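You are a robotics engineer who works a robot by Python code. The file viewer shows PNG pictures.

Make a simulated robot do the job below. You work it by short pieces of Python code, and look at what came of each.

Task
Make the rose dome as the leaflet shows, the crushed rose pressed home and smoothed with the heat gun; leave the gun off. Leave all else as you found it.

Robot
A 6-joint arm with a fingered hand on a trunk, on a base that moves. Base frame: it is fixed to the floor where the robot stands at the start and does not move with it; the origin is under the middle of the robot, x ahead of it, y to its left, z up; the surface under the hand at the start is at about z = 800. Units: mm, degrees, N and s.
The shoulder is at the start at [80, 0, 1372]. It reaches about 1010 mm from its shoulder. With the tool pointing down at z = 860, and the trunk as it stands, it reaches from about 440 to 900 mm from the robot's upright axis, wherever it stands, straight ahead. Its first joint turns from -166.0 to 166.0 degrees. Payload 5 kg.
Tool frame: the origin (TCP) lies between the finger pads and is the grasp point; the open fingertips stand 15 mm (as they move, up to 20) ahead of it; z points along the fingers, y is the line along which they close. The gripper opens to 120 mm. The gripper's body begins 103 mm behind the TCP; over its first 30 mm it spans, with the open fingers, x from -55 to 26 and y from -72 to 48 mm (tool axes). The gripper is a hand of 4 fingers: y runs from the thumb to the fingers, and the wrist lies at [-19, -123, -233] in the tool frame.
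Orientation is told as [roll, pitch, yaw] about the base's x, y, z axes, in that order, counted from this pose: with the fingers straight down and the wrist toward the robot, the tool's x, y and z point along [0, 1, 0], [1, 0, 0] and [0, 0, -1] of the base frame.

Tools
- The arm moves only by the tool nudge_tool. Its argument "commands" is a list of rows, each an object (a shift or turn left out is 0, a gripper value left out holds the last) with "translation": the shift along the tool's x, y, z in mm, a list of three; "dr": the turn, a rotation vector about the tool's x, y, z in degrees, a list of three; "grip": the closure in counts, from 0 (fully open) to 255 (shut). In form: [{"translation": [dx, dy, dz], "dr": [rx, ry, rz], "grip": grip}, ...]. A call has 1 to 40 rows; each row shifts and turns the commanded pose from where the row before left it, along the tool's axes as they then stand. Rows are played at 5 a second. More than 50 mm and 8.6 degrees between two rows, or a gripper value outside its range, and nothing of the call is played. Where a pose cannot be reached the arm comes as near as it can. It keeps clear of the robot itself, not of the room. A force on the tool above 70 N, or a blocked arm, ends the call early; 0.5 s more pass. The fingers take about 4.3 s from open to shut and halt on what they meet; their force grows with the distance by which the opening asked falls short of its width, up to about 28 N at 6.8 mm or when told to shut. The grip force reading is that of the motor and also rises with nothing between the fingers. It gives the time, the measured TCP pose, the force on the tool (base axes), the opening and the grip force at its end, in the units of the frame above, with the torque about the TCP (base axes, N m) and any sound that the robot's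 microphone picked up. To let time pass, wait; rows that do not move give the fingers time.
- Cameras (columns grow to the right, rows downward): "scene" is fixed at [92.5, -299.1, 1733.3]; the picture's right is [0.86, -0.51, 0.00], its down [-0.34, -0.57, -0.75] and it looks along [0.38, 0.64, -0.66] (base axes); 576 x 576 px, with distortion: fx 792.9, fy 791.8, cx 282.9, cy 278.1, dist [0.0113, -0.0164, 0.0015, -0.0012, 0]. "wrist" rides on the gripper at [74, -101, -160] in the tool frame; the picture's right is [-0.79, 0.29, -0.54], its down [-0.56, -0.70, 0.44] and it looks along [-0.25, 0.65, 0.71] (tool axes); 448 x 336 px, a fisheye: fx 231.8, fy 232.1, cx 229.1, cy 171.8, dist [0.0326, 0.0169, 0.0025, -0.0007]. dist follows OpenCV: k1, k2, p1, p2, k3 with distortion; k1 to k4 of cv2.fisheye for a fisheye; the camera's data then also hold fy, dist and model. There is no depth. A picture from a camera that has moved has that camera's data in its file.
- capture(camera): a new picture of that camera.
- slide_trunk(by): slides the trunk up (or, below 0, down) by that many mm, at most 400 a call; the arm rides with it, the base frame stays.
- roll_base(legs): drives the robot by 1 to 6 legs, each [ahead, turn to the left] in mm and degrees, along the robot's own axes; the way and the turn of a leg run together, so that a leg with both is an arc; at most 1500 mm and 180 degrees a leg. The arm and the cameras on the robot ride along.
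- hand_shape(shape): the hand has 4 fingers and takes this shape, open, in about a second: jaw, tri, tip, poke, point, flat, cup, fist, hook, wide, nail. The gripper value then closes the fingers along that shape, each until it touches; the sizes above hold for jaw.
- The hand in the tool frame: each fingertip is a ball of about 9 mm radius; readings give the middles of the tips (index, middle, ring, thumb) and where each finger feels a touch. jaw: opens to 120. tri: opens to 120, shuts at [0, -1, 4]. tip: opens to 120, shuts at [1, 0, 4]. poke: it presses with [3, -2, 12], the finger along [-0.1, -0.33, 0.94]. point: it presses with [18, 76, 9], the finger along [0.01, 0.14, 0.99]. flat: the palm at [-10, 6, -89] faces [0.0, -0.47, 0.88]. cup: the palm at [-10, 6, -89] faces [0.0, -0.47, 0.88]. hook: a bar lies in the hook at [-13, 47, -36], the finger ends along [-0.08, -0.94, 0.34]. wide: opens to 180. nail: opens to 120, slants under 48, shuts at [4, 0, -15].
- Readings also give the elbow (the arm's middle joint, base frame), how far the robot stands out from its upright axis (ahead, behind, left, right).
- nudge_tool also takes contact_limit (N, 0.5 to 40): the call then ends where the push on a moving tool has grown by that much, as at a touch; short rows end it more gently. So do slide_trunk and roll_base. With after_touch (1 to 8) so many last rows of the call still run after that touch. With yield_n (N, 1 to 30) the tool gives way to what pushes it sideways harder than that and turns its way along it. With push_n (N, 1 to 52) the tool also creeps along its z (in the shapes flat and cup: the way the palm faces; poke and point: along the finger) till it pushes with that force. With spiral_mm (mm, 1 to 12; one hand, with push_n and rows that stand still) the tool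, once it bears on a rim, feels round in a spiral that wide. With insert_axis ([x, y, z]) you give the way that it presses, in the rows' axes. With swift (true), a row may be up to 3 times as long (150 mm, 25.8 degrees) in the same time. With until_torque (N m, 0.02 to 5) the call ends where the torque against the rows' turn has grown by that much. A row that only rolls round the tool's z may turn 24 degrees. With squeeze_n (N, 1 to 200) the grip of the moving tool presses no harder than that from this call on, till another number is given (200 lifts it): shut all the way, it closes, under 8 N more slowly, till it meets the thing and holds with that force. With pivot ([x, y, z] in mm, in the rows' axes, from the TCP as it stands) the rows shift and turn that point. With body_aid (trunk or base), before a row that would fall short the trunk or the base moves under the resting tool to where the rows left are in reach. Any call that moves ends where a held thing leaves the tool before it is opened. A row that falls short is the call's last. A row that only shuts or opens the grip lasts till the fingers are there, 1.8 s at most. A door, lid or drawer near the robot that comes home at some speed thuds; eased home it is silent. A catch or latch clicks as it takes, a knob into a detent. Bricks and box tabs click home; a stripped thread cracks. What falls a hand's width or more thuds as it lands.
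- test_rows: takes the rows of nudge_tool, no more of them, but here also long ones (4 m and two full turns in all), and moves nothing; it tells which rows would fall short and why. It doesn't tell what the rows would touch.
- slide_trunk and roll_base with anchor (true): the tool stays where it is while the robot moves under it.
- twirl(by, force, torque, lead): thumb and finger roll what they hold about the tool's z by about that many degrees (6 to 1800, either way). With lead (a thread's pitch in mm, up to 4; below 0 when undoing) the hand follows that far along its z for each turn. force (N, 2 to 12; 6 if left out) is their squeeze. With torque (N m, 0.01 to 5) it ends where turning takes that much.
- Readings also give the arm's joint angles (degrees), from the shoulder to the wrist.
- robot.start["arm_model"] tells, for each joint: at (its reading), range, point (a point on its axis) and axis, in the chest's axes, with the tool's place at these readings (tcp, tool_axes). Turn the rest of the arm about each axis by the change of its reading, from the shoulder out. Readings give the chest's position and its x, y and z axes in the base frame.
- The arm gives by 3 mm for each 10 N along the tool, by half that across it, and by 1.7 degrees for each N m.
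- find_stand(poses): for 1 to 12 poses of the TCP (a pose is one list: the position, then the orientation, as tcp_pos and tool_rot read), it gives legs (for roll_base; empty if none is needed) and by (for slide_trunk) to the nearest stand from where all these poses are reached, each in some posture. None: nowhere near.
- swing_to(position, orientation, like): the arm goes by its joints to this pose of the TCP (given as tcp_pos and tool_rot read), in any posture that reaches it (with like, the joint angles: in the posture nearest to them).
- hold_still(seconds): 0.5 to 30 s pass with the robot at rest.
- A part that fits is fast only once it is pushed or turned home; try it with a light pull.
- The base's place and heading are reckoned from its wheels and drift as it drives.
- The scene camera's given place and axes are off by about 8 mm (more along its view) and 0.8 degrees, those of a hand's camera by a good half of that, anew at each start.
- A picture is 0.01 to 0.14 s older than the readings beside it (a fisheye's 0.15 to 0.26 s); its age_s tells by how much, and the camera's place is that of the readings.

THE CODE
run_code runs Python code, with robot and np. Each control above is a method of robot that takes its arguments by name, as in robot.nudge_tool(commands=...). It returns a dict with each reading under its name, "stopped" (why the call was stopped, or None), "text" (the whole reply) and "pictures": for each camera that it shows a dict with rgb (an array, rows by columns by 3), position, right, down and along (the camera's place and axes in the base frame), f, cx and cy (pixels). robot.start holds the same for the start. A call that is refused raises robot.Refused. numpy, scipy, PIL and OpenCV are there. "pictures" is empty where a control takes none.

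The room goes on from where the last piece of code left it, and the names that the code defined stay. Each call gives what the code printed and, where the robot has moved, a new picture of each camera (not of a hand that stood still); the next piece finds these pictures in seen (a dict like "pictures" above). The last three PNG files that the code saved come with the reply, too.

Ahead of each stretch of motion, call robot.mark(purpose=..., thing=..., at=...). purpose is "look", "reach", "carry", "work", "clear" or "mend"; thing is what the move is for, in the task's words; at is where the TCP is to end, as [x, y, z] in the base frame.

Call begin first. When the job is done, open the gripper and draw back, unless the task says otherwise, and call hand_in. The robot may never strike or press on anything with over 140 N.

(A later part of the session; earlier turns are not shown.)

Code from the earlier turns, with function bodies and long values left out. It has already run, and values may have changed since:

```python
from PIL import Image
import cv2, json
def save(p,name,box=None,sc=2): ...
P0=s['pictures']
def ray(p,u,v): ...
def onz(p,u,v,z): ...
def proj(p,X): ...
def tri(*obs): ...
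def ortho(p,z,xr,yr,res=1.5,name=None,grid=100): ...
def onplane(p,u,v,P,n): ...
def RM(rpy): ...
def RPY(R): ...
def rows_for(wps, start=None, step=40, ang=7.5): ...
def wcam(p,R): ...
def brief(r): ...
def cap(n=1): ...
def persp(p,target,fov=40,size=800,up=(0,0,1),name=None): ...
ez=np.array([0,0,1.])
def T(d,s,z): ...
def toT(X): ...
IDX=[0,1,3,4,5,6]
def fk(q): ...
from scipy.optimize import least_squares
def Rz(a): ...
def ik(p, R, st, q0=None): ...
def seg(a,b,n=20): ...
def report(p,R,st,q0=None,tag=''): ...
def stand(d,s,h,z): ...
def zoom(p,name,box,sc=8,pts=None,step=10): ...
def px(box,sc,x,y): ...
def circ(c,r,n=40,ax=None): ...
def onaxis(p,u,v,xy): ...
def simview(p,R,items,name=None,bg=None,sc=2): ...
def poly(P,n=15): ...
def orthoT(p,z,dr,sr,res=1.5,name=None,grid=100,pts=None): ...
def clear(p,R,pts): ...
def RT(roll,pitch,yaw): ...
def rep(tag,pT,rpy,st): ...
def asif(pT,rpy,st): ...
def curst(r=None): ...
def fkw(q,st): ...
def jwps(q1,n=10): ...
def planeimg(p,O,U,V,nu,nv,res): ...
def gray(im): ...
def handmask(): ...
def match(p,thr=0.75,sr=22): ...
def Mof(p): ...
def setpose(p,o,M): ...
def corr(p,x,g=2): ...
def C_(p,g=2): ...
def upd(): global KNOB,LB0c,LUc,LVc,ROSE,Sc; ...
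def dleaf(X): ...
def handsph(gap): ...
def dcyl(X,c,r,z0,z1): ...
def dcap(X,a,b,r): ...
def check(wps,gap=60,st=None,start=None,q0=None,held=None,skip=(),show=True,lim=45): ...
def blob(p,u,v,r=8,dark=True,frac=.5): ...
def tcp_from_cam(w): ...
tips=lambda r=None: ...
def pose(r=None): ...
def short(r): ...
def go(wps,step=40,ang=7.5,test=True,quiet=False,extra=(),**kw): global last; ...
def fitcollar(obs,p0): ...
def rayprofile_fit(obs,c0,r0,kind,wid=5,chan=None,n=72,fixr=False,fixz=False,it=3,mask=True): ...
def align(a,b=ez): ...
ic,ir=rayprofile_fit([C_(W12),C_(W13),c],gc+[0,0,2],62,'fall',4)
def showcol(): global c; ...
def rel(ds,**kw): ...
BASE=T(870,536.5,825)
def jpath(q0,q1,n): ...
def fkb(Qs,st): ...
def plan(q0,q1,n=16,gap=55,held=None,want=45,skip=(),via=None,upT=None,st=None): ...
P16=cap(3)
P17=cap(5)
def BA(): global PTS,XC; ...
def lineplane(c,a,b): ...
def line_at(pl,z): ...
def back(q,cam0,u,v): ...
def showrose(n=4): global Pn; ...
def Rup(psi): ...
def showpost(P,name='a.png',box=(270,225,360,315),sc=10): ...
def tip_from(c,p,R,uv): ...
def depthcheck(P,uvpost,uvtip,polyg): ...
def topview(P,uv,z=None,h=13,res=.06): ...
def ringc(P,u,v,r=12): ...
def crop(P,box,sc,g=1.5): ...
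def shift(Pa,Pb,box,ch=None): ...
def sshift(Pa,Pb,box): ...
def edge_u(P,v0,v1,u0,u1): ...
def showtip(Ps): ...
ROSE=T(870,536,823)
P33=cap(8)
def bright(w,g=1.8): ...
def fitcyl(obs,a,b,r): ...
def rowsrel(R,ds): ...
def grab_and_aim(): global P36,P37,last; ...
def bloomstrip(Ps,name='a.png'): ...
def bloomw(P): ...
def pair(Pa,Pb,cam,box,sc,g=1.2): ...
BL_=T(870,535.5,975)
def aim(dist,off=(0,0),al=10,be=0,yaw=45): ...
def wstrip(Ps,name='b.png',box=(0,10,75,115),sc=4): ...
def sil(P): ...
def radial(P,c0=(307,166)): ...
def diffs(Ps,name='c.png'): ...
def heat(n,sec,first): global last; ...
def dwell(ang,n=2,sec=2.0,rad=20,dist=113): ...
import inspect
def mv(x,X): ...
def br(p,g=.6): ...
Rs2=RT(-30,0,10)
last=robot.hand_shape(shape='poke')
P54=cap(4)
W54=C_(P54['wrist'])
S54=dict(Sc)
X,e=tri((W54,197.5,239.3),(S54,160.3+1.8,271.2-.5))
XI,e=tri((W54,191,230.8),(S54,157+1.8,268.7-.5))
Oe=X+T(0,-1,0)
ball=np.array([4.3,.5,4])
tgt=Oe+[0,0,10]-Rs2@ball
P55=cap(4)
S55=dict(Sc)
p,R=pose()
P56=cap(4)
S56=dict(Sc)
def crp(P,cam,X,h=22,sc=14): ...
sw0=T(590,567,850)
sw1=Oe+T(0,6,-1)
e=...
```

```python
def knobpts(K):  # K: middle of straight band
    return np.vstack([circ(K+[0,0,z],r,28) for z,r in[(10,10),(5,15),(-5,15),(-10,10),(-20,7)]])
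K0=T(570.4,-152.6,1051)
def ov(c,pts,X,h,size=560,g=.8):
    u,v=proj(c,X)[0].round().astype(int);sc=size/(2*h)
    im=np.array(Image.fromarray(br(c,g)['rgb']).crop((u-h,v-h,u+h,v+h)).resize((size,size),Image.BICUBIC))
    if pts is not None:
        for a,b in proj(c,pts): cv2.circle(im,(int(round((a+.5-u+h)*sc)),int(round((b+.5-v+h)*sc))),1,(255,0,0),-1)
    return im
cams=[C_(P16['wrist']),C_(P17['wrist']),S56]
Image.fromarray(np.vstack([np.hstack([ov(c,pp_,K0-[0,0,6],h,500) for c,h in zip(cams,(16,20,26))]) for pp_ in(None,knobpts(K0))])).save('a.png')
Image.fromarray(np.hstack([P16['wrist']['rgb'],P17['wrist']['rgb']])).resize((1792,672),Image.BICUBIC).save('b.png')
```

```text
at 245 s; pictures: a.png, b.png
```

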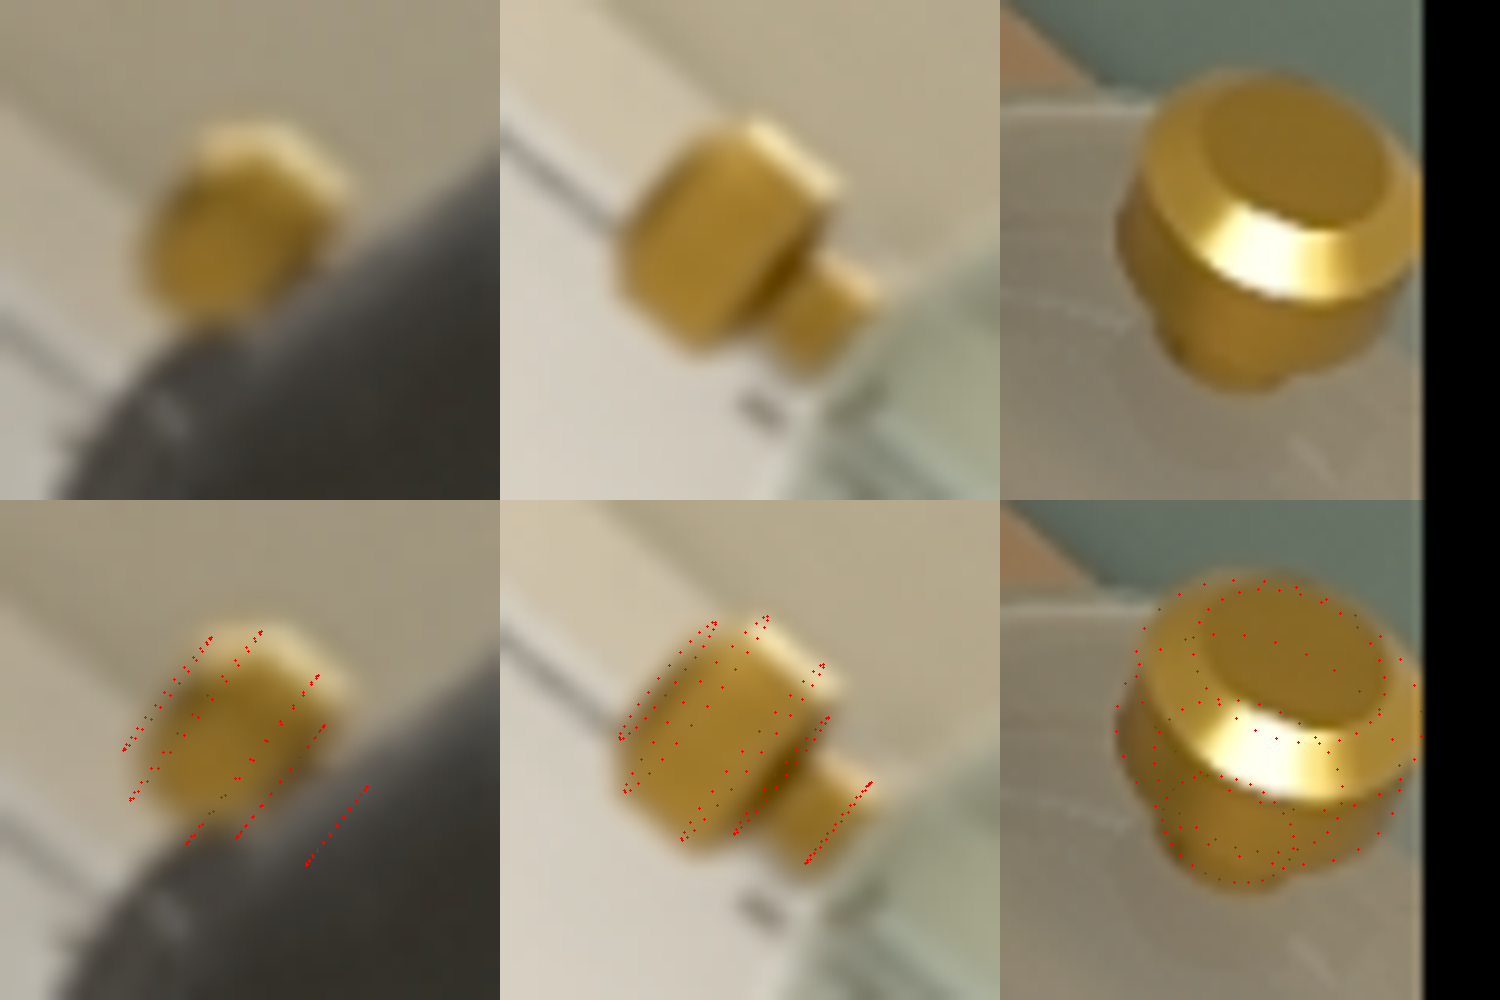

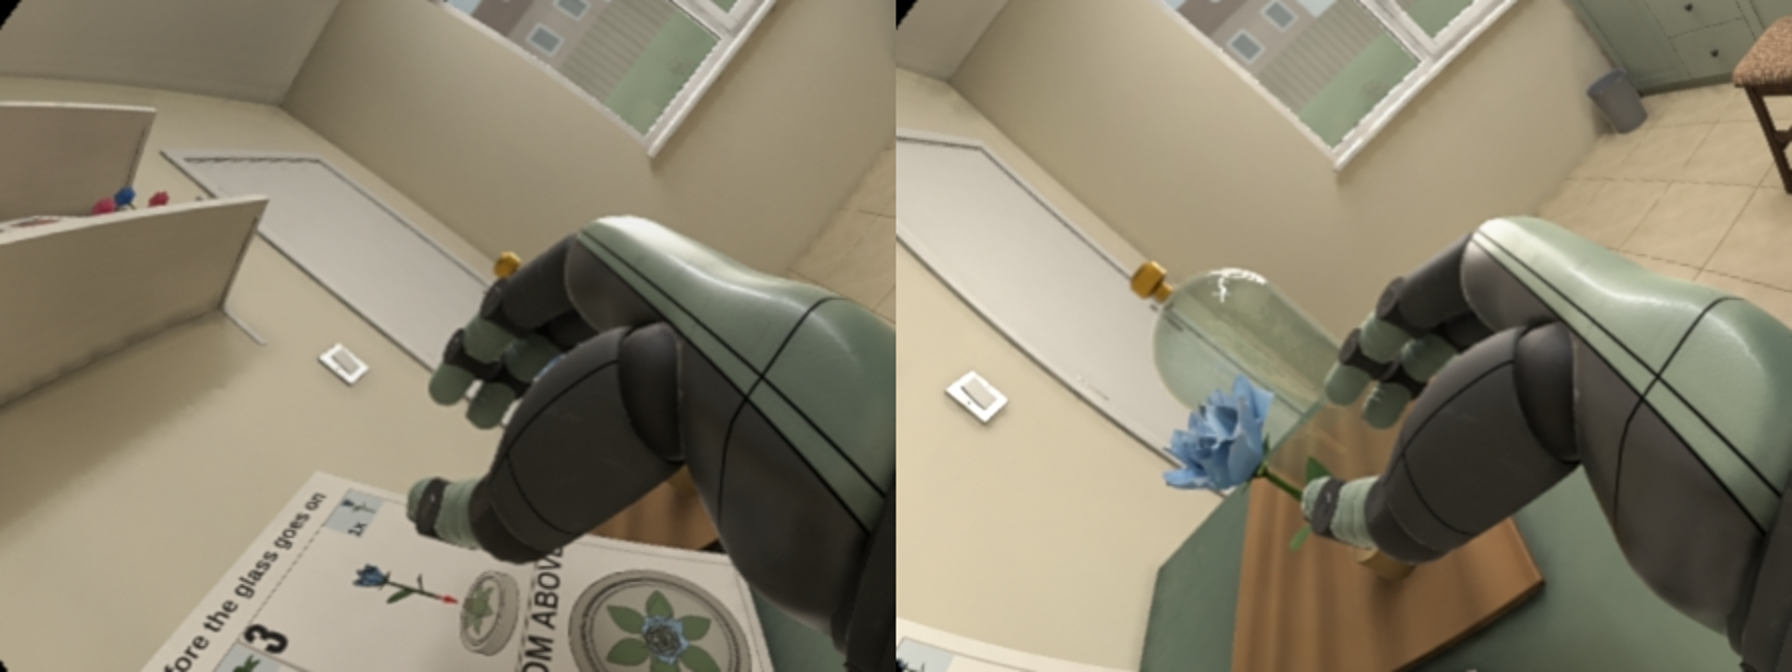

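```python
st=curst();print(st,toT(BL_),toT(ic),ir,toT(ROSE),toT(BASE) if np.ndim(BASE)==1 else '')
KN=T(570,-152.8,1036.5);pinT=np.array([1,0,4.])
qc=np.array(last['joint angles'])
for roll in(-50,-60):
  for yaw in(-50,-35,-20,-5,10):
    Rk=RT(roll,0,yaw);q,e,pts=ik(KN-Rk@pinT,Rk,st,np.array([60,10,0,110,-60,-80,0.]));print('pick',roll,yaw,q[IDX].round(),round(e),toT(pts[2]).round(),toT(pts[4]).round())
  for yaw in(25,35,45):
    for z in(1255,1052):
        Rk=RT(roll,0,yaw);pp_=T(870,536,z)-Rk@pinT;q,e,pts=ik(pp_,Rk,st,np.array([-9,32,0,80,-60,-60,0.]));print('put',roll,yaw,z,end=' ');check([(pp_,Rk)],gap=24,start=(pp_,Rk),q0=q,lim=80,skip=('bloom',))
```

```text
[23.4, 297.7, np.float64(40.62428852465406), 1447.3] [870.  535.5 975. ] [869.52 536.75 824.65] 61.586216927396194 [870. 536. 823.] [870.  536.5 825. ]
pick -50 -50 [ 58.  25.  90. -51. -83.  -8.] 0 [ 341.  215. 1096.] [ 620.   50. 1205.]
pick -50 -35 [ 61.  19. 100. -41. -75. -21.] 0 [ 301.  229. 1075.] [ 566.   56. 1205.]
pick -50 -20 [ 66.  14. 107. -25. -67. -38.] 0 [ 267.  239. 1062.] [ 512.   48. 1205.]
pick -50 -5 [ 72.  11. 111.  -6. -64. -58.] 0 [ 243.  241. 1055.] [ 462.   26. 1205.]
pick -50 10 [ 80.  11. 112.  15. -65. -78.] 0 [ 230.  233. 1054.] [ 420.   -8. 1205.]
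put -50 25 1255 [ 869.  538. 1258.] q [ -3.  51.  82. -42. -88. -28.] err 0 {'shelf': (-9, 'fore'), 'wallB': (50, 'finger')}
put -50 25 1052 [ 869.  538. 1055.] q [ -3.  38.  71. -46. -70. -11.] err 0 {'wallB': (50, 'finger')}
put -50 35 1255 [ 869.  538. 1258.] q [ -1.  47.  90. -33. -86. -38.] err 0 {'shelf': (5, 'fore'), 'wallB': (56, 'finger')}
put -50 35 1052 [ 869.  538. 1055.] q [ -1.  33.  79. -37. -65. -23.] err 0 {'wallB': (56, 'finger')}
put -50 45 1255 [ 868.  538. 1258.] q [  2.  45.  96. -23. -85. -47.] err 0 {'shelf': (10, 'flange'), 'wallB': (63, 'finger')}
put -50 45 1052 [ 868.  538. 1055.] q [  2.  30.  85. -26. -61. -36.] err 0 {'leaflet': (66, 'cam'), 'wallB': (63, 'finger')}
pick -60 -50 [ 56.  26.  84. -61. -81.  -6.] 0 [ 346.  223. 1097.] [ 640.   67. 1173.]
pick -60 -35 [ 58.  18.  96. -52. -70. -19.] 0 [ 299.  242. 1071.] [ 581.   77. 1173.]
pick -60 -20 [ 62.  11. 105. -37. -60. -35.] 0 [ 257.  255. 1056.] [ 521.   73. 1173.]
pick -60 -5 [ 69.   7. 111. -14. -53. -57.] 0 [ 226.  263. 1048.] [ 465.   52. 1173.]
pick -60 10 [ 78.   6. 113.  13. -53. -83.] 0 [ 211.  261. 1046.] [ 415.   18. 1173.]
put -60 25 1255 [ 869.  539. 1258.] q [ -6.  48.  81. -51. -83. -30.] err 0 {'shelf': (16, 'fore'), 'wallB': (55, 'finger')}
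put -60 25 1052 [ 869.  539. 1055.] q [ -6.  37.  66. -57. -67.  -8.] err 0 {'wallB': (55, 'finger')}
put -60 35 1255 [ 868.  538. 1258.] q [ -4.  44.  90. -42. -79. -40.] err 0 {'shelf': (31, 'fore'), 'wallB': (63, 'finger')}
put -60 35 1052 [ 868.  538. 1055.] q [ -4.  32.  76. -49. -61. -20.] err 0 {'wallB': (63, 'finger')}
put -60 45 1255 [ 868.  538. 1258.] q [ -1.  41.  97. -30. -77. -49.] err 0 {'shelf': (41, 'flange'), 'wallB': (66, 'finger')}
put -60 45 1052 [ 868.  538. 1055.] q [ -1.  27.  84. -37. -55. -33.] err 0 {'leaflet': (62, 'cam'), 'wallB': (66, 'finger')}
at 245 s; pictures: none, as the robot has not moved
```

```python
KNOB=T(570.2,-152.7,1052)
Rk=RT(-60,0,-25);Gk=KN-Rk@pinT
Ak=Gk-Rk[:,2]*62
qA,e,_=ik(Ak,Rk,st,np.array([60,10,0,105,-40,-60,-30.]));print(qA,e)
JK=plan(qc,qA,n=20,gap=10,want=60)
check(JK,gap=10,lim=70)
rows=rows_for(JK,step=48,ang=8);print(len(rows),robot.test_rows(commands=rows)['text'])
check([(Ak,Rk)],gap=120,start=(Ak,Rk),q0=qA,lim=90)
```

```text
[ 53.76  14.24   0.   106.68 -45.94 -71.21 -28.6 ] 2.0804329410757204e-12
[541. 548. 917.] q [-26.   2. 107. -47. -93.  15.] err 0 {'leaflet': (30, 'finger'), 'gun': (49, 'finger')}
[531. 517. 933.] q [-26.  -1. 112. -50. -93.   6.] err 0 {'leaflet': (44, 'finger')}
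[525. 485. 946.] q [-25.  -4. 116. -52. -93.  -3.] err 0 {'leaflet': (55, 'finger')}
[524. 452. 957.] q [-23.  -7. 119. -54. -92. -11.] err 0 {'leaflet': (60, 'finger')}
[526. 418. 967.] q [-21.  -9. 120. -55. -91. -18.] err 0 {'leaflet': (63, 'finger')}
[529. 383. 976.] q [-17. -10. 122. -56. -90. -25.] err 0 {'leaflet': (64, 'finger')}
[531. 349. 985.] q [-13. -12. 123. -57. -89. -31.] err 0 {'leaflet': (64, 'finger')}
[534. 314. 993.] q [ -8. -12. 124. -58. -88. -35.] err 0 {'leaflet': (62, 'finger')}
[ 537.  280. 1001.] q [ -3. -13. 124. -58. -86. -39.] err 0 {'leaflet': (61, 'finger')}
[ 539.  246. 1010.] q [  2. -12. 124. -59. -85. -42.] err 0 {'leaflet': (60, 'finger')}
[ 541.  211. 1018.] q [  8. -12. 124. -59. -83. -44.] err 0 {'leaflet': (61, 'finger')}
[ 542.  177. 1026.] q [ 13. -10. 124. -59. -82. -45.] err 0 {'leaflet': (60, 'finger')}
[ 544.  142. 1034.] q [ 19.  -9. 123. -59. -81. -45.] err 0 {'leaflet': (60, 'finger')}
[ 546.  107. 1042.] q [ 25.  -6. 122. -58. -79. -45.] err 0 {'leaflet': (60, 'finger')}
[ 550.   73. 1049.] q [ 31.  -4. 121. -57. -78. -43.] err 0 {'leaflet': (60, 'finger')}
[ 556.   38. 1055.] q [ 36.  -1. 119. -55. -77. -41.] err 0 {'leaflet': (59, 'finger')}
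[ 564.    3. 1059.] q [ 41.   3. 117. -54. -75. -38.] err 0 {'leaflet': (60, 'finger')}
[ 574.  -31. 1063.] q [ 45.   7. 114. -51. -74. -35.] err 0 {'leaflet': (65, 'finger')}
[ 584.  -66. 1067.] q [ 50.  10. 110. -49. -73. -32.] err 0 {'dome': (52, 'finger')}
[ 594. -101. 1070.] q [ 54.  14. 107. -46. -71. -29.] err 0 {'dome': (28, 'finger')}
22 every row is in reach
fingertips at the last pose, as now bent (base frame): [[604.0, 35.0, 1064.0], [609.0, 78.0, 1106.0], [604.0, 77.0, 1130.0], [609.0, 83.0, 1087.0]]
[ 594. -101. 1070.] q [ 54.  14. 107. -46. -71. -29.] err 0 {'dome': (59, 'finger')}
at 245 s; pictures: scene, wrist
```

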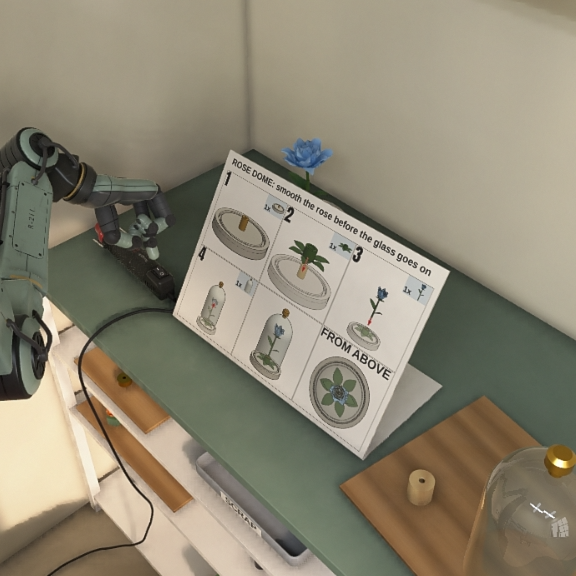

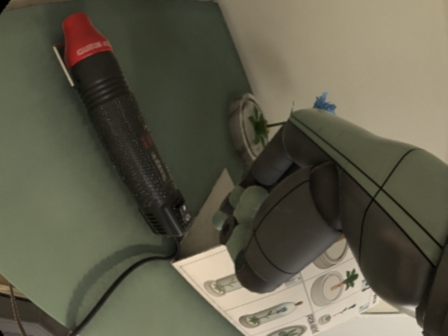

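```python
J2MIN=-8
JK=plan(qc,qA,n=20,gap=10,want=60)
check(JK,gap=10,lim=50)
robot.mark(purpose='reach',thing='glass dome',at=Gk.tolist())
go(JK,step=48,ang=8)
last=robot.hand_shape(shape='tip');short(last)
P57=cap(4);W57=C_(P57['wrist']);S57=dict(Sc,rgb=P57['scene']['rgb'])
def knobpts(K):  # K: middle of straight band
    return np.vstack([circ(K+[0,0,z],r,28) for z,r in[(10.5,10),(6,15),(-6,15),(-10,10),(-21,7.5)]])
K0=T(570.2,-152.7,1049.5)
Image.fromarray(np.vstack([np.hstack([ov(c,pp_,K0-[0,0,6],h,560) for c,h in((W57,30),(S57,26))]) for pp_ in(None,knobpts(K0))])).save('a.png')
Image.fromarray(P57['wrist']['rgb']).resize((1344,1008),Image.BICUBIC).save('b.png')
```

```text
[542. 552. 917.] q [-25.   3. 107. -46. -94.  21.] err 0 {'leaflet': (30, 'finger'), 'gun': (49, 'finger')}
[531. 526. 933.] q [-25.  -0. 113. -48. -95.  17.] err 0 {'leaflet': (44, 'finger')}
[525. 498. 946.] q [-23.  -3. 117. -49. -96.  14.] err 0 {}
[523. 466. 957.] q [-21.  -5. 121. -50. -96.  11.] err 0 {}
[525. 432. 966.] q [-17.  -6. 123. -51. -97.   9.] err 0 {}
[528. 397. 975.] q [-13.  -7. 125. -51. -96.   6.] err 0 {}
[531. 361. 983.] q [ -9.  -8. 126. -52. -96.   3.] err 0 {}
[535. 325. 990.] q [ -3.  -8. 127. -53. -96.   1.] err 0 {}
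[538. 290. 998.] q [  2.  -8. 128. -53. -95.  -2.] err 0 {}
[ 541.  254. 1006.] q [  7.  -7. 128. -54. -94.  -4.] err 0 {}
[ 545.  218. 1014.] q [ 13.  -6. 128. -54. -92.  -7.] err 0 {}
[ 548.  182. 1022.] q [ 18.  -5. 127. -54. -91.  -9.] err 0 {}
[ 551.  147. 1030.] q [ 23.  -3. 126. -54. -89. -11.] err 0 {}
[ 555.  111. 1037.] q [ 29.  -1. 124. -53. -87. -14.] err 0 {}
[ 559.   75. 1044.] q [ 34.   1. 123. -53. -85. -16.] err 0 {}
[ 565.   40. 1050.] q [ 38.   3. 120. -52. -82. -19.] err 0 {}
[ 572.    5. 1055.] q [ 42.   6. 117. -50. -80. -21.] err 0 {}
[ 580.  -31. 1060.] q [ 46.   8. 114. -49. -77. -24.] err 0 {}
[ 587.  -66. 1065.] q [ 50.  11. 110. -48. -74. -26.] err 0 {'dome': (49, 'finger')}
[ 594. -101. 1070.] q [ 54.  14. 107. -46. -71. -29.] err 0 {'dome': (28, 'finger')}
time_s: 249.4 | tcp_pos: [602.4, 35.4, 1070.4] | tool_rot: [-60.1, 0.3, -12.1] | force: [0.2, -0.8, -0.4] | wrist_torque: [0.05, -0.01, -0.03] | finger_gap: 0.0 | grip_force: 0.1 | fingertips: [[3.7, 0.4, 3.7], [-10.3, -3.9, -54.5], [-33.1, -7.9, -64.9], [7.8, -4.2, -49.0]] | joint angles: [53.6, 14.4, 0.0, 106.2, -46.1, -71.3, -28.6]
  T [ 595.49  -99.79 1071.08] [-60.18   0.09 -24.81]
time_s: 250.3 | tcp_pos: [603.2, 35.0, 1068.5] | tool_rot: [-60.1, 0.2, -12.0] | force: [-0.3, 0.4, 0.4] | wrist_torque: [-0.03, 0.01, 0.01] | finger_gap: 109.3 | grip_force: 0.0 | fingertips: [[0.3, 65.4, 3.3], [-10.3, -3.9, -54.5], [-33.1, -7.9, -64.9], [-0.1, -66.9, 2.9]] | joint angles: [53.5, 14.4, 0.0, 106.2, -46.1, -71.2, -28.5]
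  T [ 595.87 -100.2  1070.56] [-60.16   0.06 -24.74]
at 250 s; pictures: scene, wrist, a.png, b.png
```

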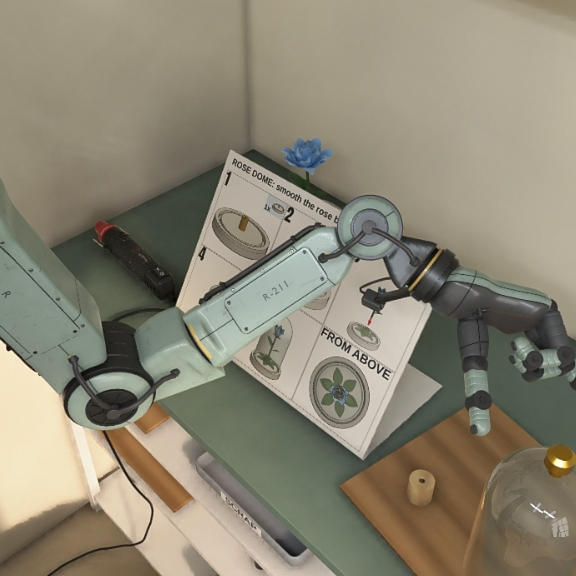

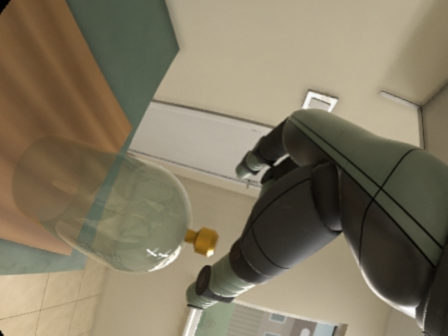

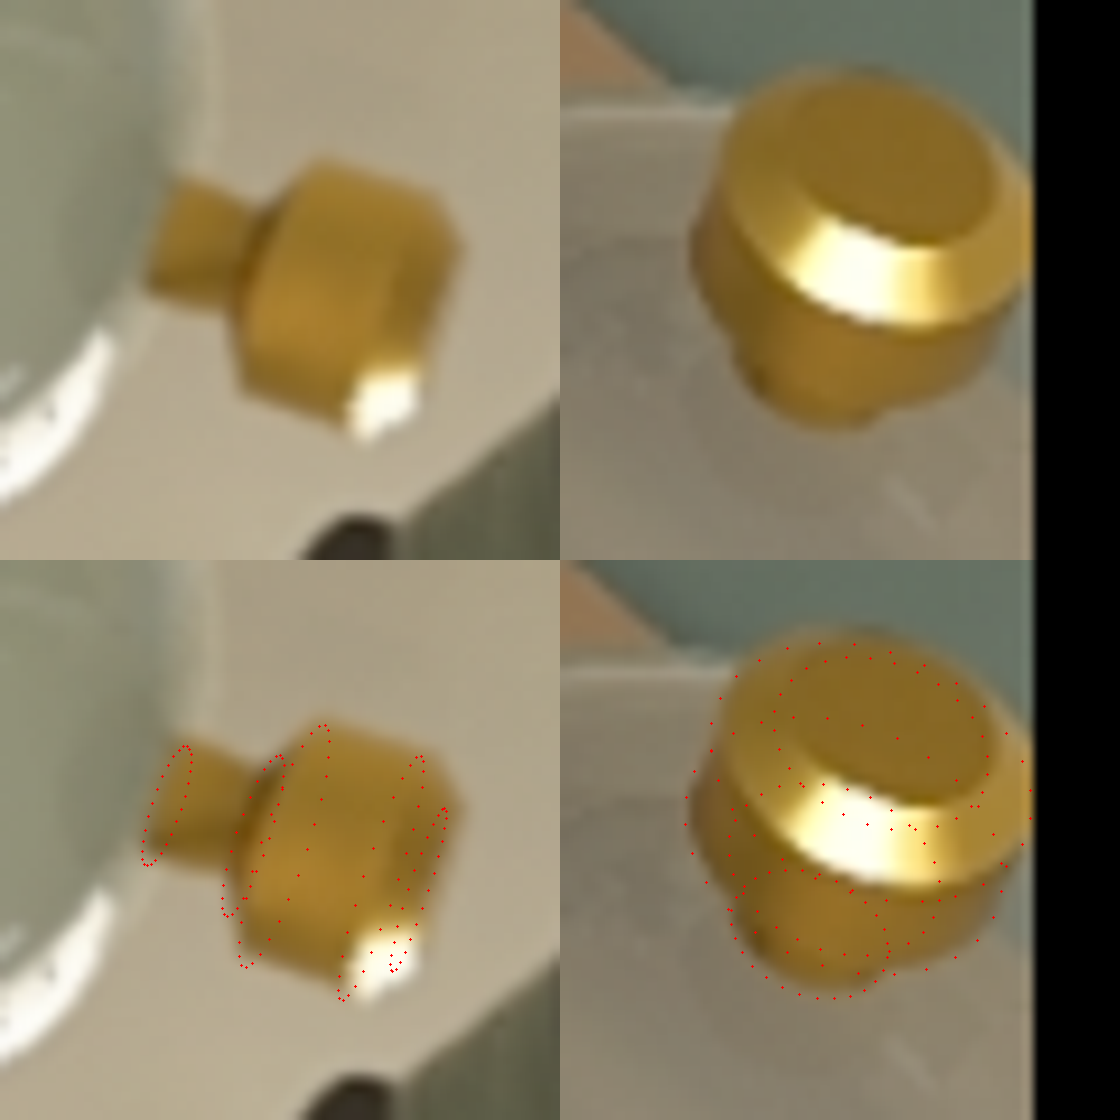

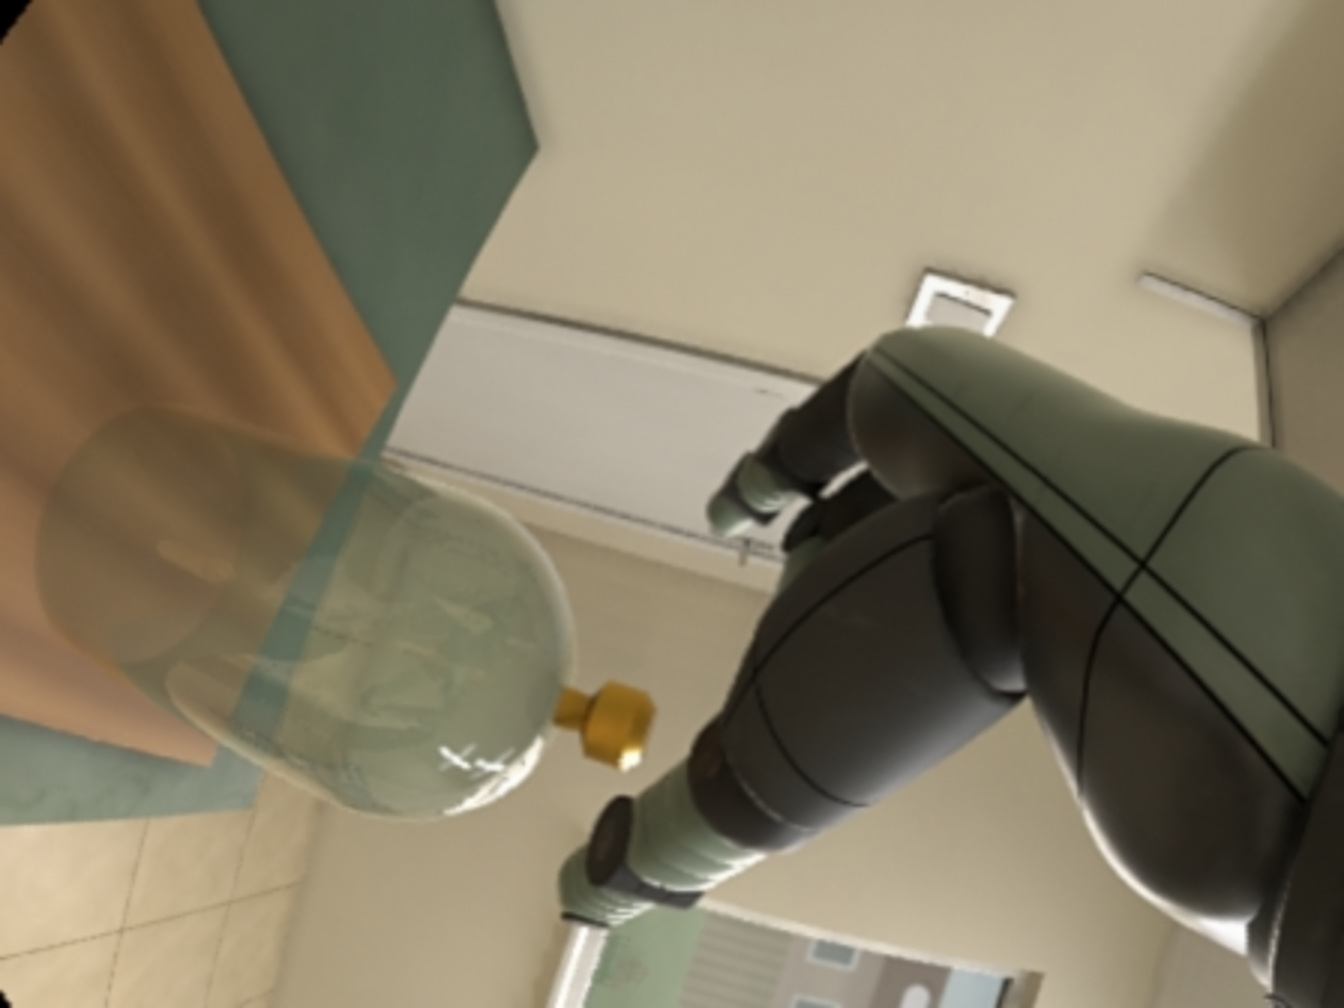

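```python
from scipy.spatial import ConvexHull
from scipy.ndimage import map_coordinates
def knobfit(cams,K0,ax=ez):
    obs=[]
    for c in cams:
        rgb=c['rgb'].astype(float);g=rgb[...,2]
        c0=proj(c,K0)[0];pts=[]
        axp=proj(c,K0-ax*15)[0]-c0;axp/=np.linalg.norm(axp)
        hull=proj(c,np.vstack([circ(K0+ax*z,r,60,ax) for z,r in[(10.5,10),(6.3,15),(-6.3,15),(-10.5,10)]]));H=ConvexHull(hull)
        for a in np.linspace(0,2*np.pi,60,endpoint=False):
            d=np.array([np.cos(a),np.sin(a)])
            if d@axp>.75: continue
            den=H.equations[:,:2]@d;r0=np.min((-(H.equations[:,:2]@c0+H.equations[:,2])/den)[den>1e-6])
            t=np.linspace(r0-3.5,r0+3.5,57);P=c0+t[:,None]*d
            if P[:,0].max()>g.shape[1]-1.5: continue
            v=map_coordinates(g,[P[:,1],P[:,0]],order=3)
            if v[:8].mean()>70: continue
            gr=np.gradient(v);i=gr.argmax()
            if 2<i<54: pts.append(P[i])
        obs.append(np.array(pts))
    def f(x):
        res=[]
        for c,P in zip(cams,obs):
            K=K0+x[:3];H=ConvexHull(proj(c,np.vstack([circ(K+ax*z,r,60,ax) for z,r in[(10.5,x[3]-5),(6.3,x[3]),(-6.3,x[3]),(-10.5,x[3]-5)]])))
            res.append((P@H.equations[:,:2].T+H.equations[:,2]).max(1))
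        return np.concatenate(res)
    s_=least_squares(f,[0,0,0,15],loss='soft_l1',f_scale=.4,diff_step=1e-3,x_scale=1);return K0+s_.x[:3],s_.x[3],np.abs(s_.fun).mean(),[len(o) for o in obs]
Kf,kr,e,n_=knobfit([W57,S57],T(570.8,-152.7,1051));print(toT(Kf),kr,e,n_)
DB=np.r_[Kf[:2],806]
Image.fromarray(np.hstack([ov(W57,None,DB+[0,0,0],50,800),ov(W57,np.vstack([circ(DB,65,60)]),DB,50,800)])).save('a.png')
Image.fromarray(np.hstack([ov(c,knobpts(Kf),Kf-[0,0,6],h,560) for c,h in((W57,30),(S57,26))])).save('b.png')
print('thumb tip',toT(tips()[3]),proj(S57,tips()[3]),proj(W57,tips()[[0,3]]))
Image.fromarray(np.hstack([ov(S57,circ(tips()[3],9,24,S57['position']-tips()[3]),tips()[3],20,500),ov(W57,circ(tips()[3],9,24,W57['position']-tips()[3]),tips()[3],25,500),ov(W57,circ(tips()[0],9,24,W57['position']-tips()[0]),tips()[0],25,500)])).save('c.png')
```

```text
[ 571.11 -152.72 1050.03] 14.774026353956282 0.3177502626494682 [40, 32]
thumb tip [ 534.03  -74.54 1069.27] [[480.01 423.61]] [[243.04 169.37]
 [198.33 293.24]]
at 250 s; pictures: a.png, b.png, c.png
```

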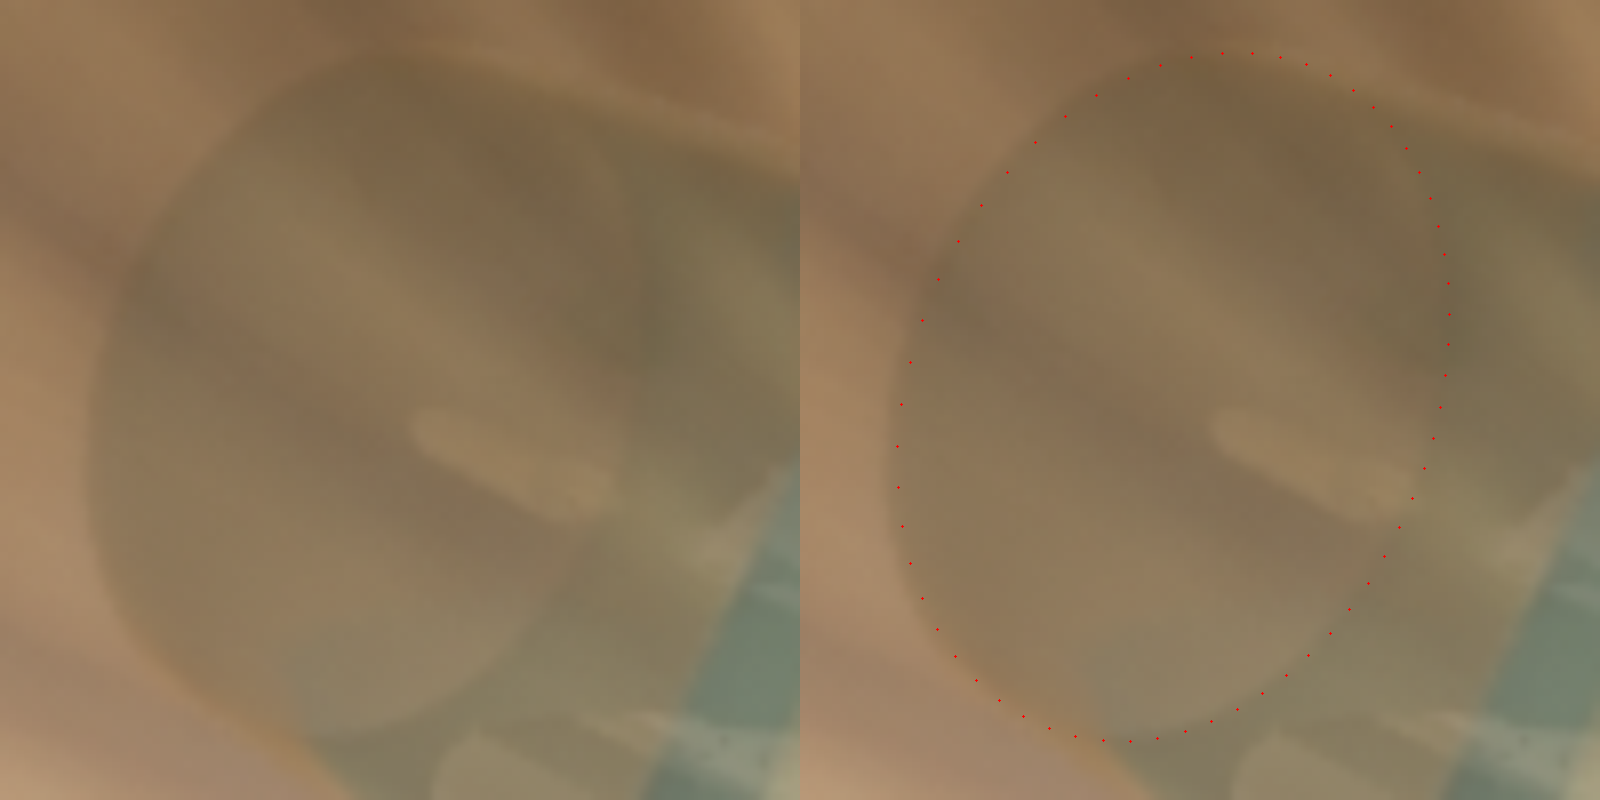

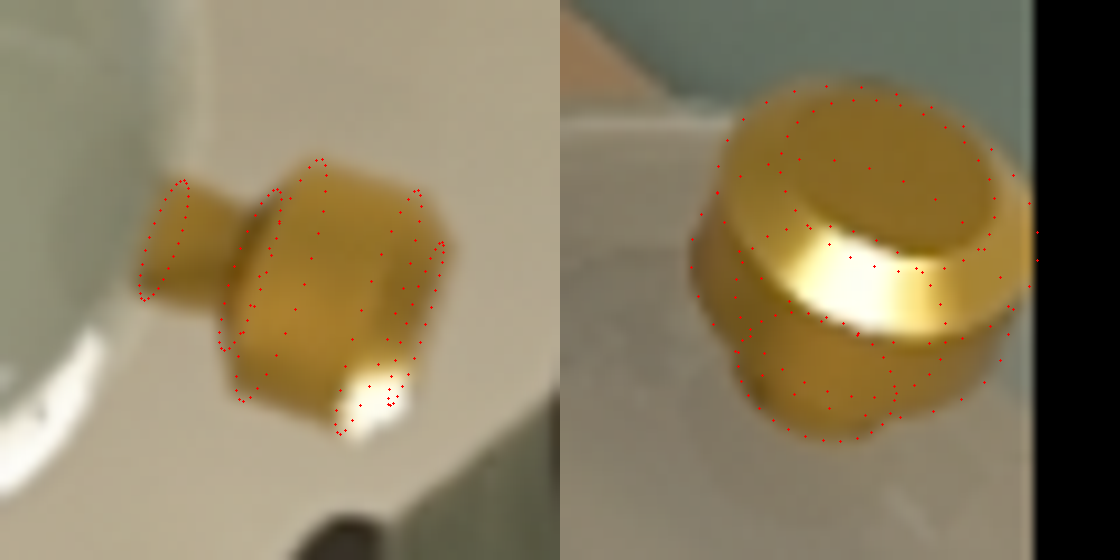

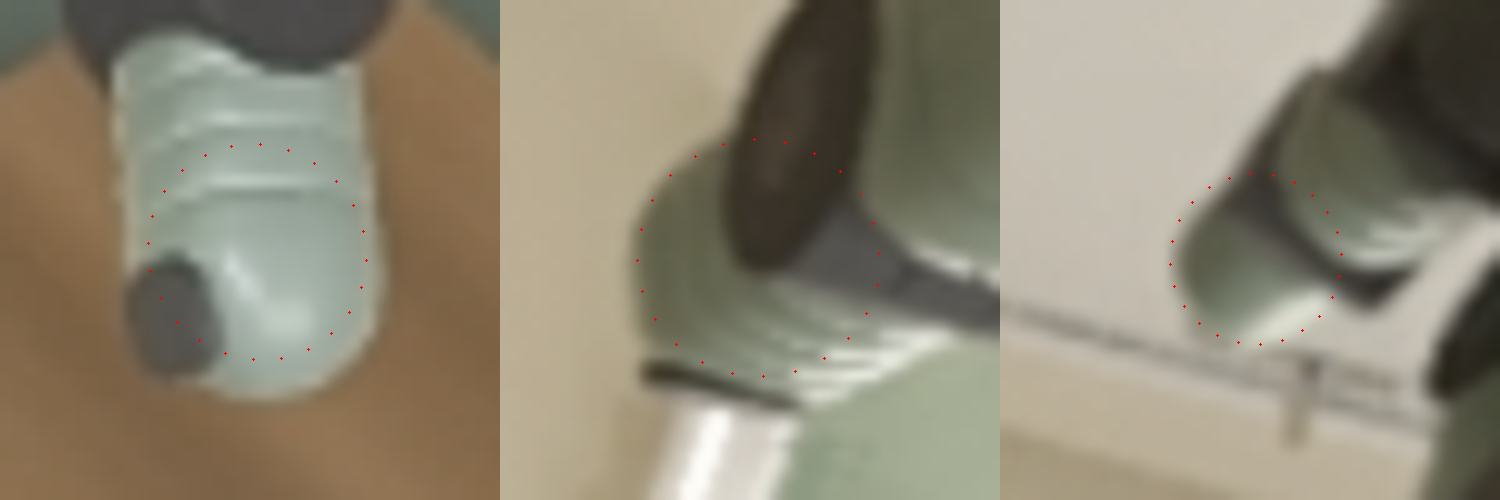

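```python
KN=np.r_[Kf[:2],1048.0];pinT=np.array([0.3,-0.2,3.6])
Gk=KN-Rk@pinT
p,R=pose()
go([(Gk-Rk[:,2]*12,Rk,140,13),(Gk,Rk,140,6)],extra=[{},{},{}],squeeze_n=20)
t_=tips();print(toT(t_[0]),toT(t_[3]),'mid',toT((t_[0]+t_[3])/2))
P58=cap(4);W58=C_(P58['wrist']);S58=dict(Sc,rgb=P58['scene']['rgb'])
Image.fromarray(np.hstack([ov(c,np.vstack([knobpts(Kf),t_]),Kf-[0,0,6],h,700) for c,h in((W58,55),(S58,50))])).save('b.png')
```

```text
time_s: 252.4 | tcp_pos: [592.8, -17.4, 1048.6] | tool_rot: [-60.1, 0.2, -12.0] | force: [-0.6, 0.1, -0.3] | mean force: [-0.02, -0.12, 0.14] | wrist_torque: [-0.03, -0.01, -0.05] | finger_gap: 53.3 | grip_force: 0.0 | fingertips: [[-0.7, 35.9, 5.5], [-10.6, -4.5, -56.3], [-33.1, -7.9, -64.9], [-0.7, -37.8, 3.7]] | joint angles: [60.4, 13.9, 0.0, 103.3, -41.9, -64.5, -30.6]
  T [ 574.28 -149.37 1049.43] [-60.18   0.05 -24.69]
[ 604.76 -169.01 1047.26] [ 538.45 -136.81 1048.23] mid [ 571.61 -152.91 1047.75]
at 252 s; pictures: scene, wrist, b.png
```

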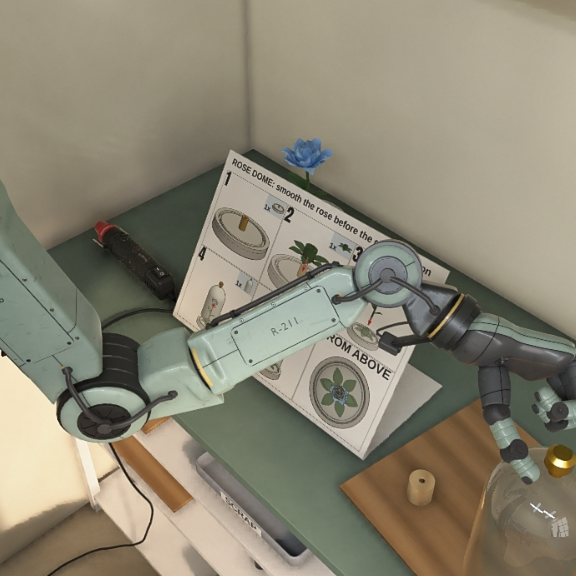

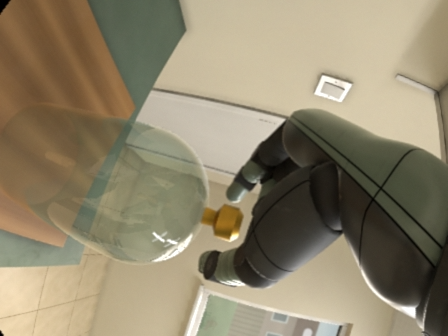

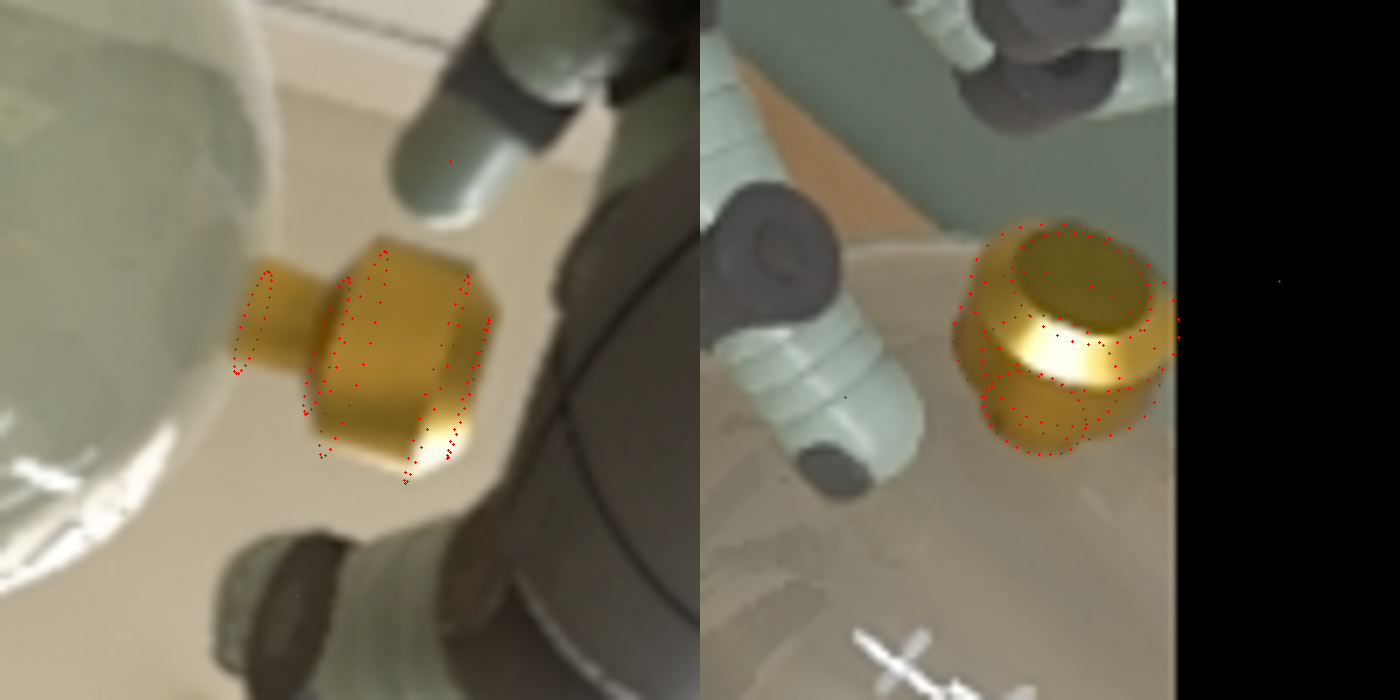

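```python
p,R=pose()
for cams in([W58,S58],[W57,W58,S58],[W57,W58]):
    K_,kr,e,n_=knobfit(cams,Kf);K_,kr,e,n_=knobfit(cams,K_);print(toT(K_),round(kr,2),round(e,2),n_,'tool',R.T@(K_-p))
print(last['fingertips'],last['chest position'],p,last['tcp_pos'])
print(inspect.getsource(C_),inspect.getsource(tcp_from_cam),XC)
```

```text
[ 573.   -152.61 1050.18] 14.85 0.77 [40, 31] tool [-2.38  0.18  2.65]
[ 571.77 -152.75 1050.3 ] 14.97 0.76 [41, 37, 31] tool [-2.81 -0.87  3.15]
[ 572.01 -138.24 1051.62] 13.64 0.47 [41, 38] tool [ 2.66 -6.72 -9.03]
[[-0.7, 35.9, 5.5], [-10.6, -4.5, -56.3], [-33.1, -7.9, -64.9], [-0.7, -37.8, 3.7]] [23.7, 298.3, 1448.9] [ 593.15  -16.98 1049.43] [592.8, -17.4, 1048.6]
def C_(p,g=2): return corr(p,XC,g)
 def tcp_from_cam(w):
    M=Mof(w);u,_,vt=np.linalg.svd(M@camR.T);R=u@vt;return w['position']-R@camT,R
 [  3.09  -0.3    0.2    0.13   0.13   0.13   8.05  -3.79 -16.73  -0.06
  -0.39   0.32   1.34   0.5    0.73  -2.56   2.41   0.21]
at 252 s; pictures: none, as the robot has not moved
```

```python
last=robot.nudge_tool(commands=[{'grip':255},{},{}],squeeze_n=22);short(last)
P59=cap(4);W59=C_(P59['wrist']);S59=dict(Sc,rgb=P59['scene']['rgb']);p59,R59=pose()
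Image.fromarray(np.hstack([ov(c,None,Kf-[0,0,6],h,700) for c,h in((W59,55),(S59,50))])).save('a.png')
if 24<last['finger_gap']<33 and last['grip_force']>14:
    robot.mark(purpose='carry',thing='glass dome',at=T(868,538,1062).tolist())
    rel([[0,0,4],[0,0,6]],extra=[{},{},{}])
    P60=cap(4);W60=C_(P60['wrist']);S60=dict(Sc,rgb=P60['scene']['rgb']);p60,R60=pose()
    Image.fromarray(np.hstack([ov(c,None,Kf+[0,0,4],h,700) for c,h in((W60,55),(S60,50))])).save('b.png')
```

```text
time_s: 254.7 | tcp_pos: [593.3, -17.8, 1048.8] | tool_rot: [-60.1, 0.2, -11.9] | force: [1.6, -1.8, 0.7] | mean force: [0.76, -0.29, 0.46] | wrist_torque: [-0.01, -0.04, -0.01] | finger_gap: 19.3 | grip_force: 21.8 | fingertips: [[1.4, 18.0, 4.9], [-11.5, -3.2, -66.8], [-33.7, -6.7, -74.4], [0.7, -23.8, 3.5]] | touch: [[1.2, 11.9, 4.9], -, -, [0.5, -17.2, 2.9]] | joint angles: [60.5, 13.9, 0.0, 103.3, -42.0, -64.4, -30.5]
  T [ 572.91 -149.98 1049.04] [-60.05   0.   -24.72]
at 255 s; pictures: scene, wrist, a.png
```

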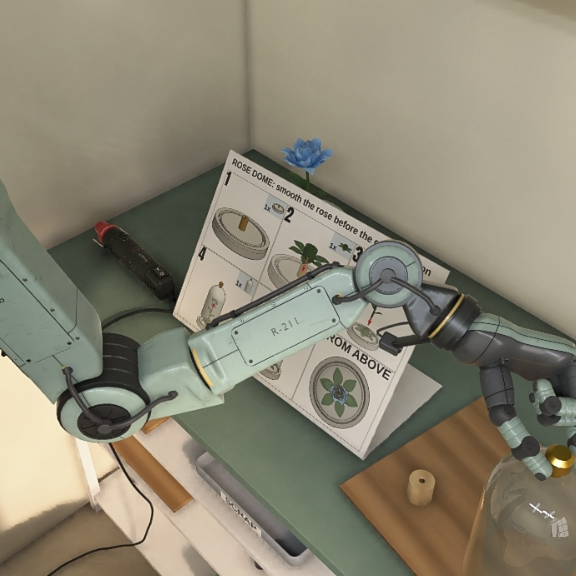

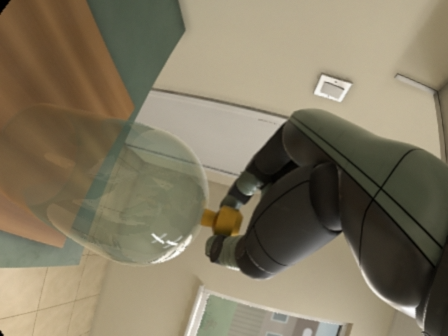

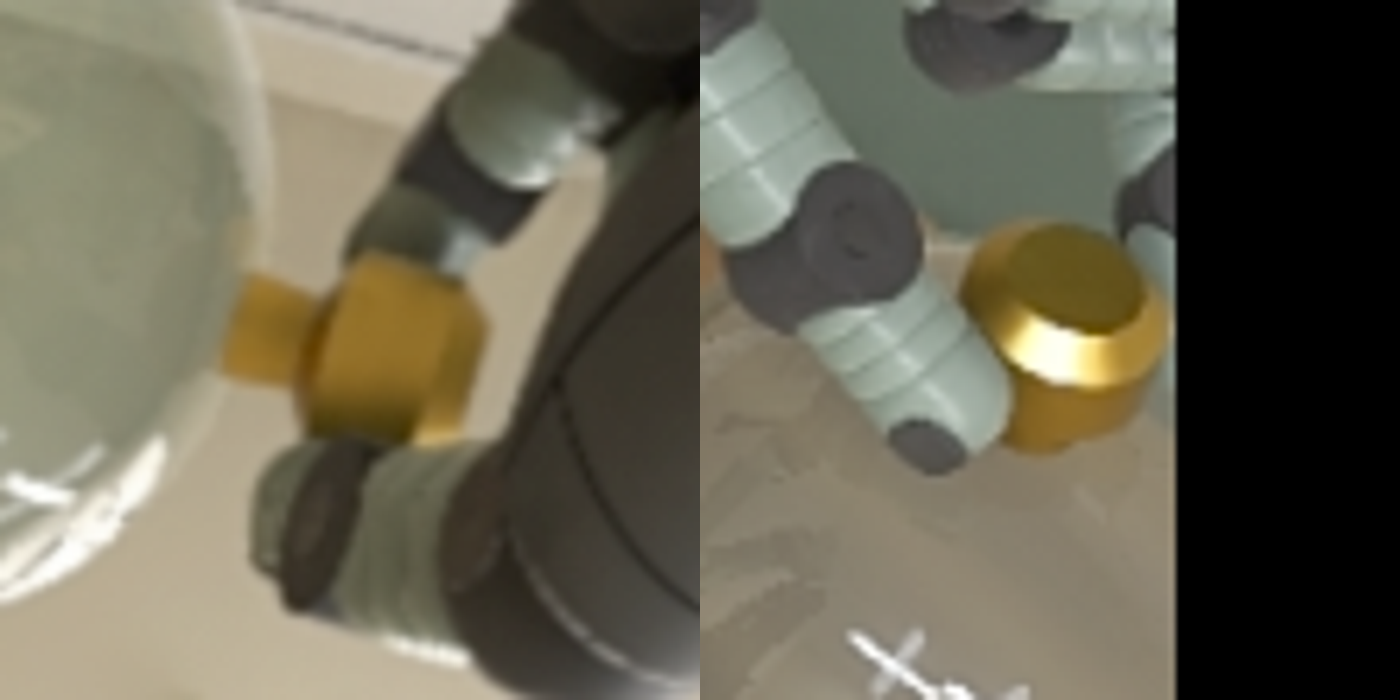

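```python
robot.mark(purpose='carry',thing='glass dome',at=T(868,538,1062).tolist())
rel([[0,0,4],[0,0,7]],extra=[{},{},{}])
P60=cap(4);W60=C_(P60['wrist']);S60=dict(Sc,rgb=P60['scene']['rgb']);p60,R60=pose()
def wcrop(Ps,box,sc): return np.hstack([np.array(Image.fromarray(P['wrist']['rgb']).crop(box).resize((int((box[2]-box[0])*sc),int((box[3]-box[1])*sc)),Image.BICUBIC)) for P in Ps])
Image.fromarray(wcrop([P59,P60],(180,170,290,280),7)).save('a.png')
Image.fromarray(wcrop([P59,P60],(0,80,220,280),4)).save('b.png')
```

```text
time_s: 256.6 | tcp_pos: [591.1, -16.6, 1059.1] | tool_rot: [-60.0, 0.2, -11.9] | force: [-0.4, 0.4, -5.0] | mean force: [0.14, 0.18, -5.38] | wrist_torque: [-0.03, -0.01, 0.05] | finger_gap: 19.3 | grip_force: 22.1 | fingertips: [[1.4, 16.8, 4.4], [-10.4, -3.1, -70.1], [-33.0, -4.8, -76.7], [0.9, -23.3, 3.3]] | touch: [[2.2, 12.2, 5.3], -, -, [1.6, -16.7, 3.1]] | joint angles: [60.4, 14.2, 0.0, 104.8, -41.4, -65.9, -31.9]
  T [ 572.09 -149.37 1060.48] [-60.09   0.04 -24.79]
at 257 s; pictures: scene, wrist, a.png, b.png
```

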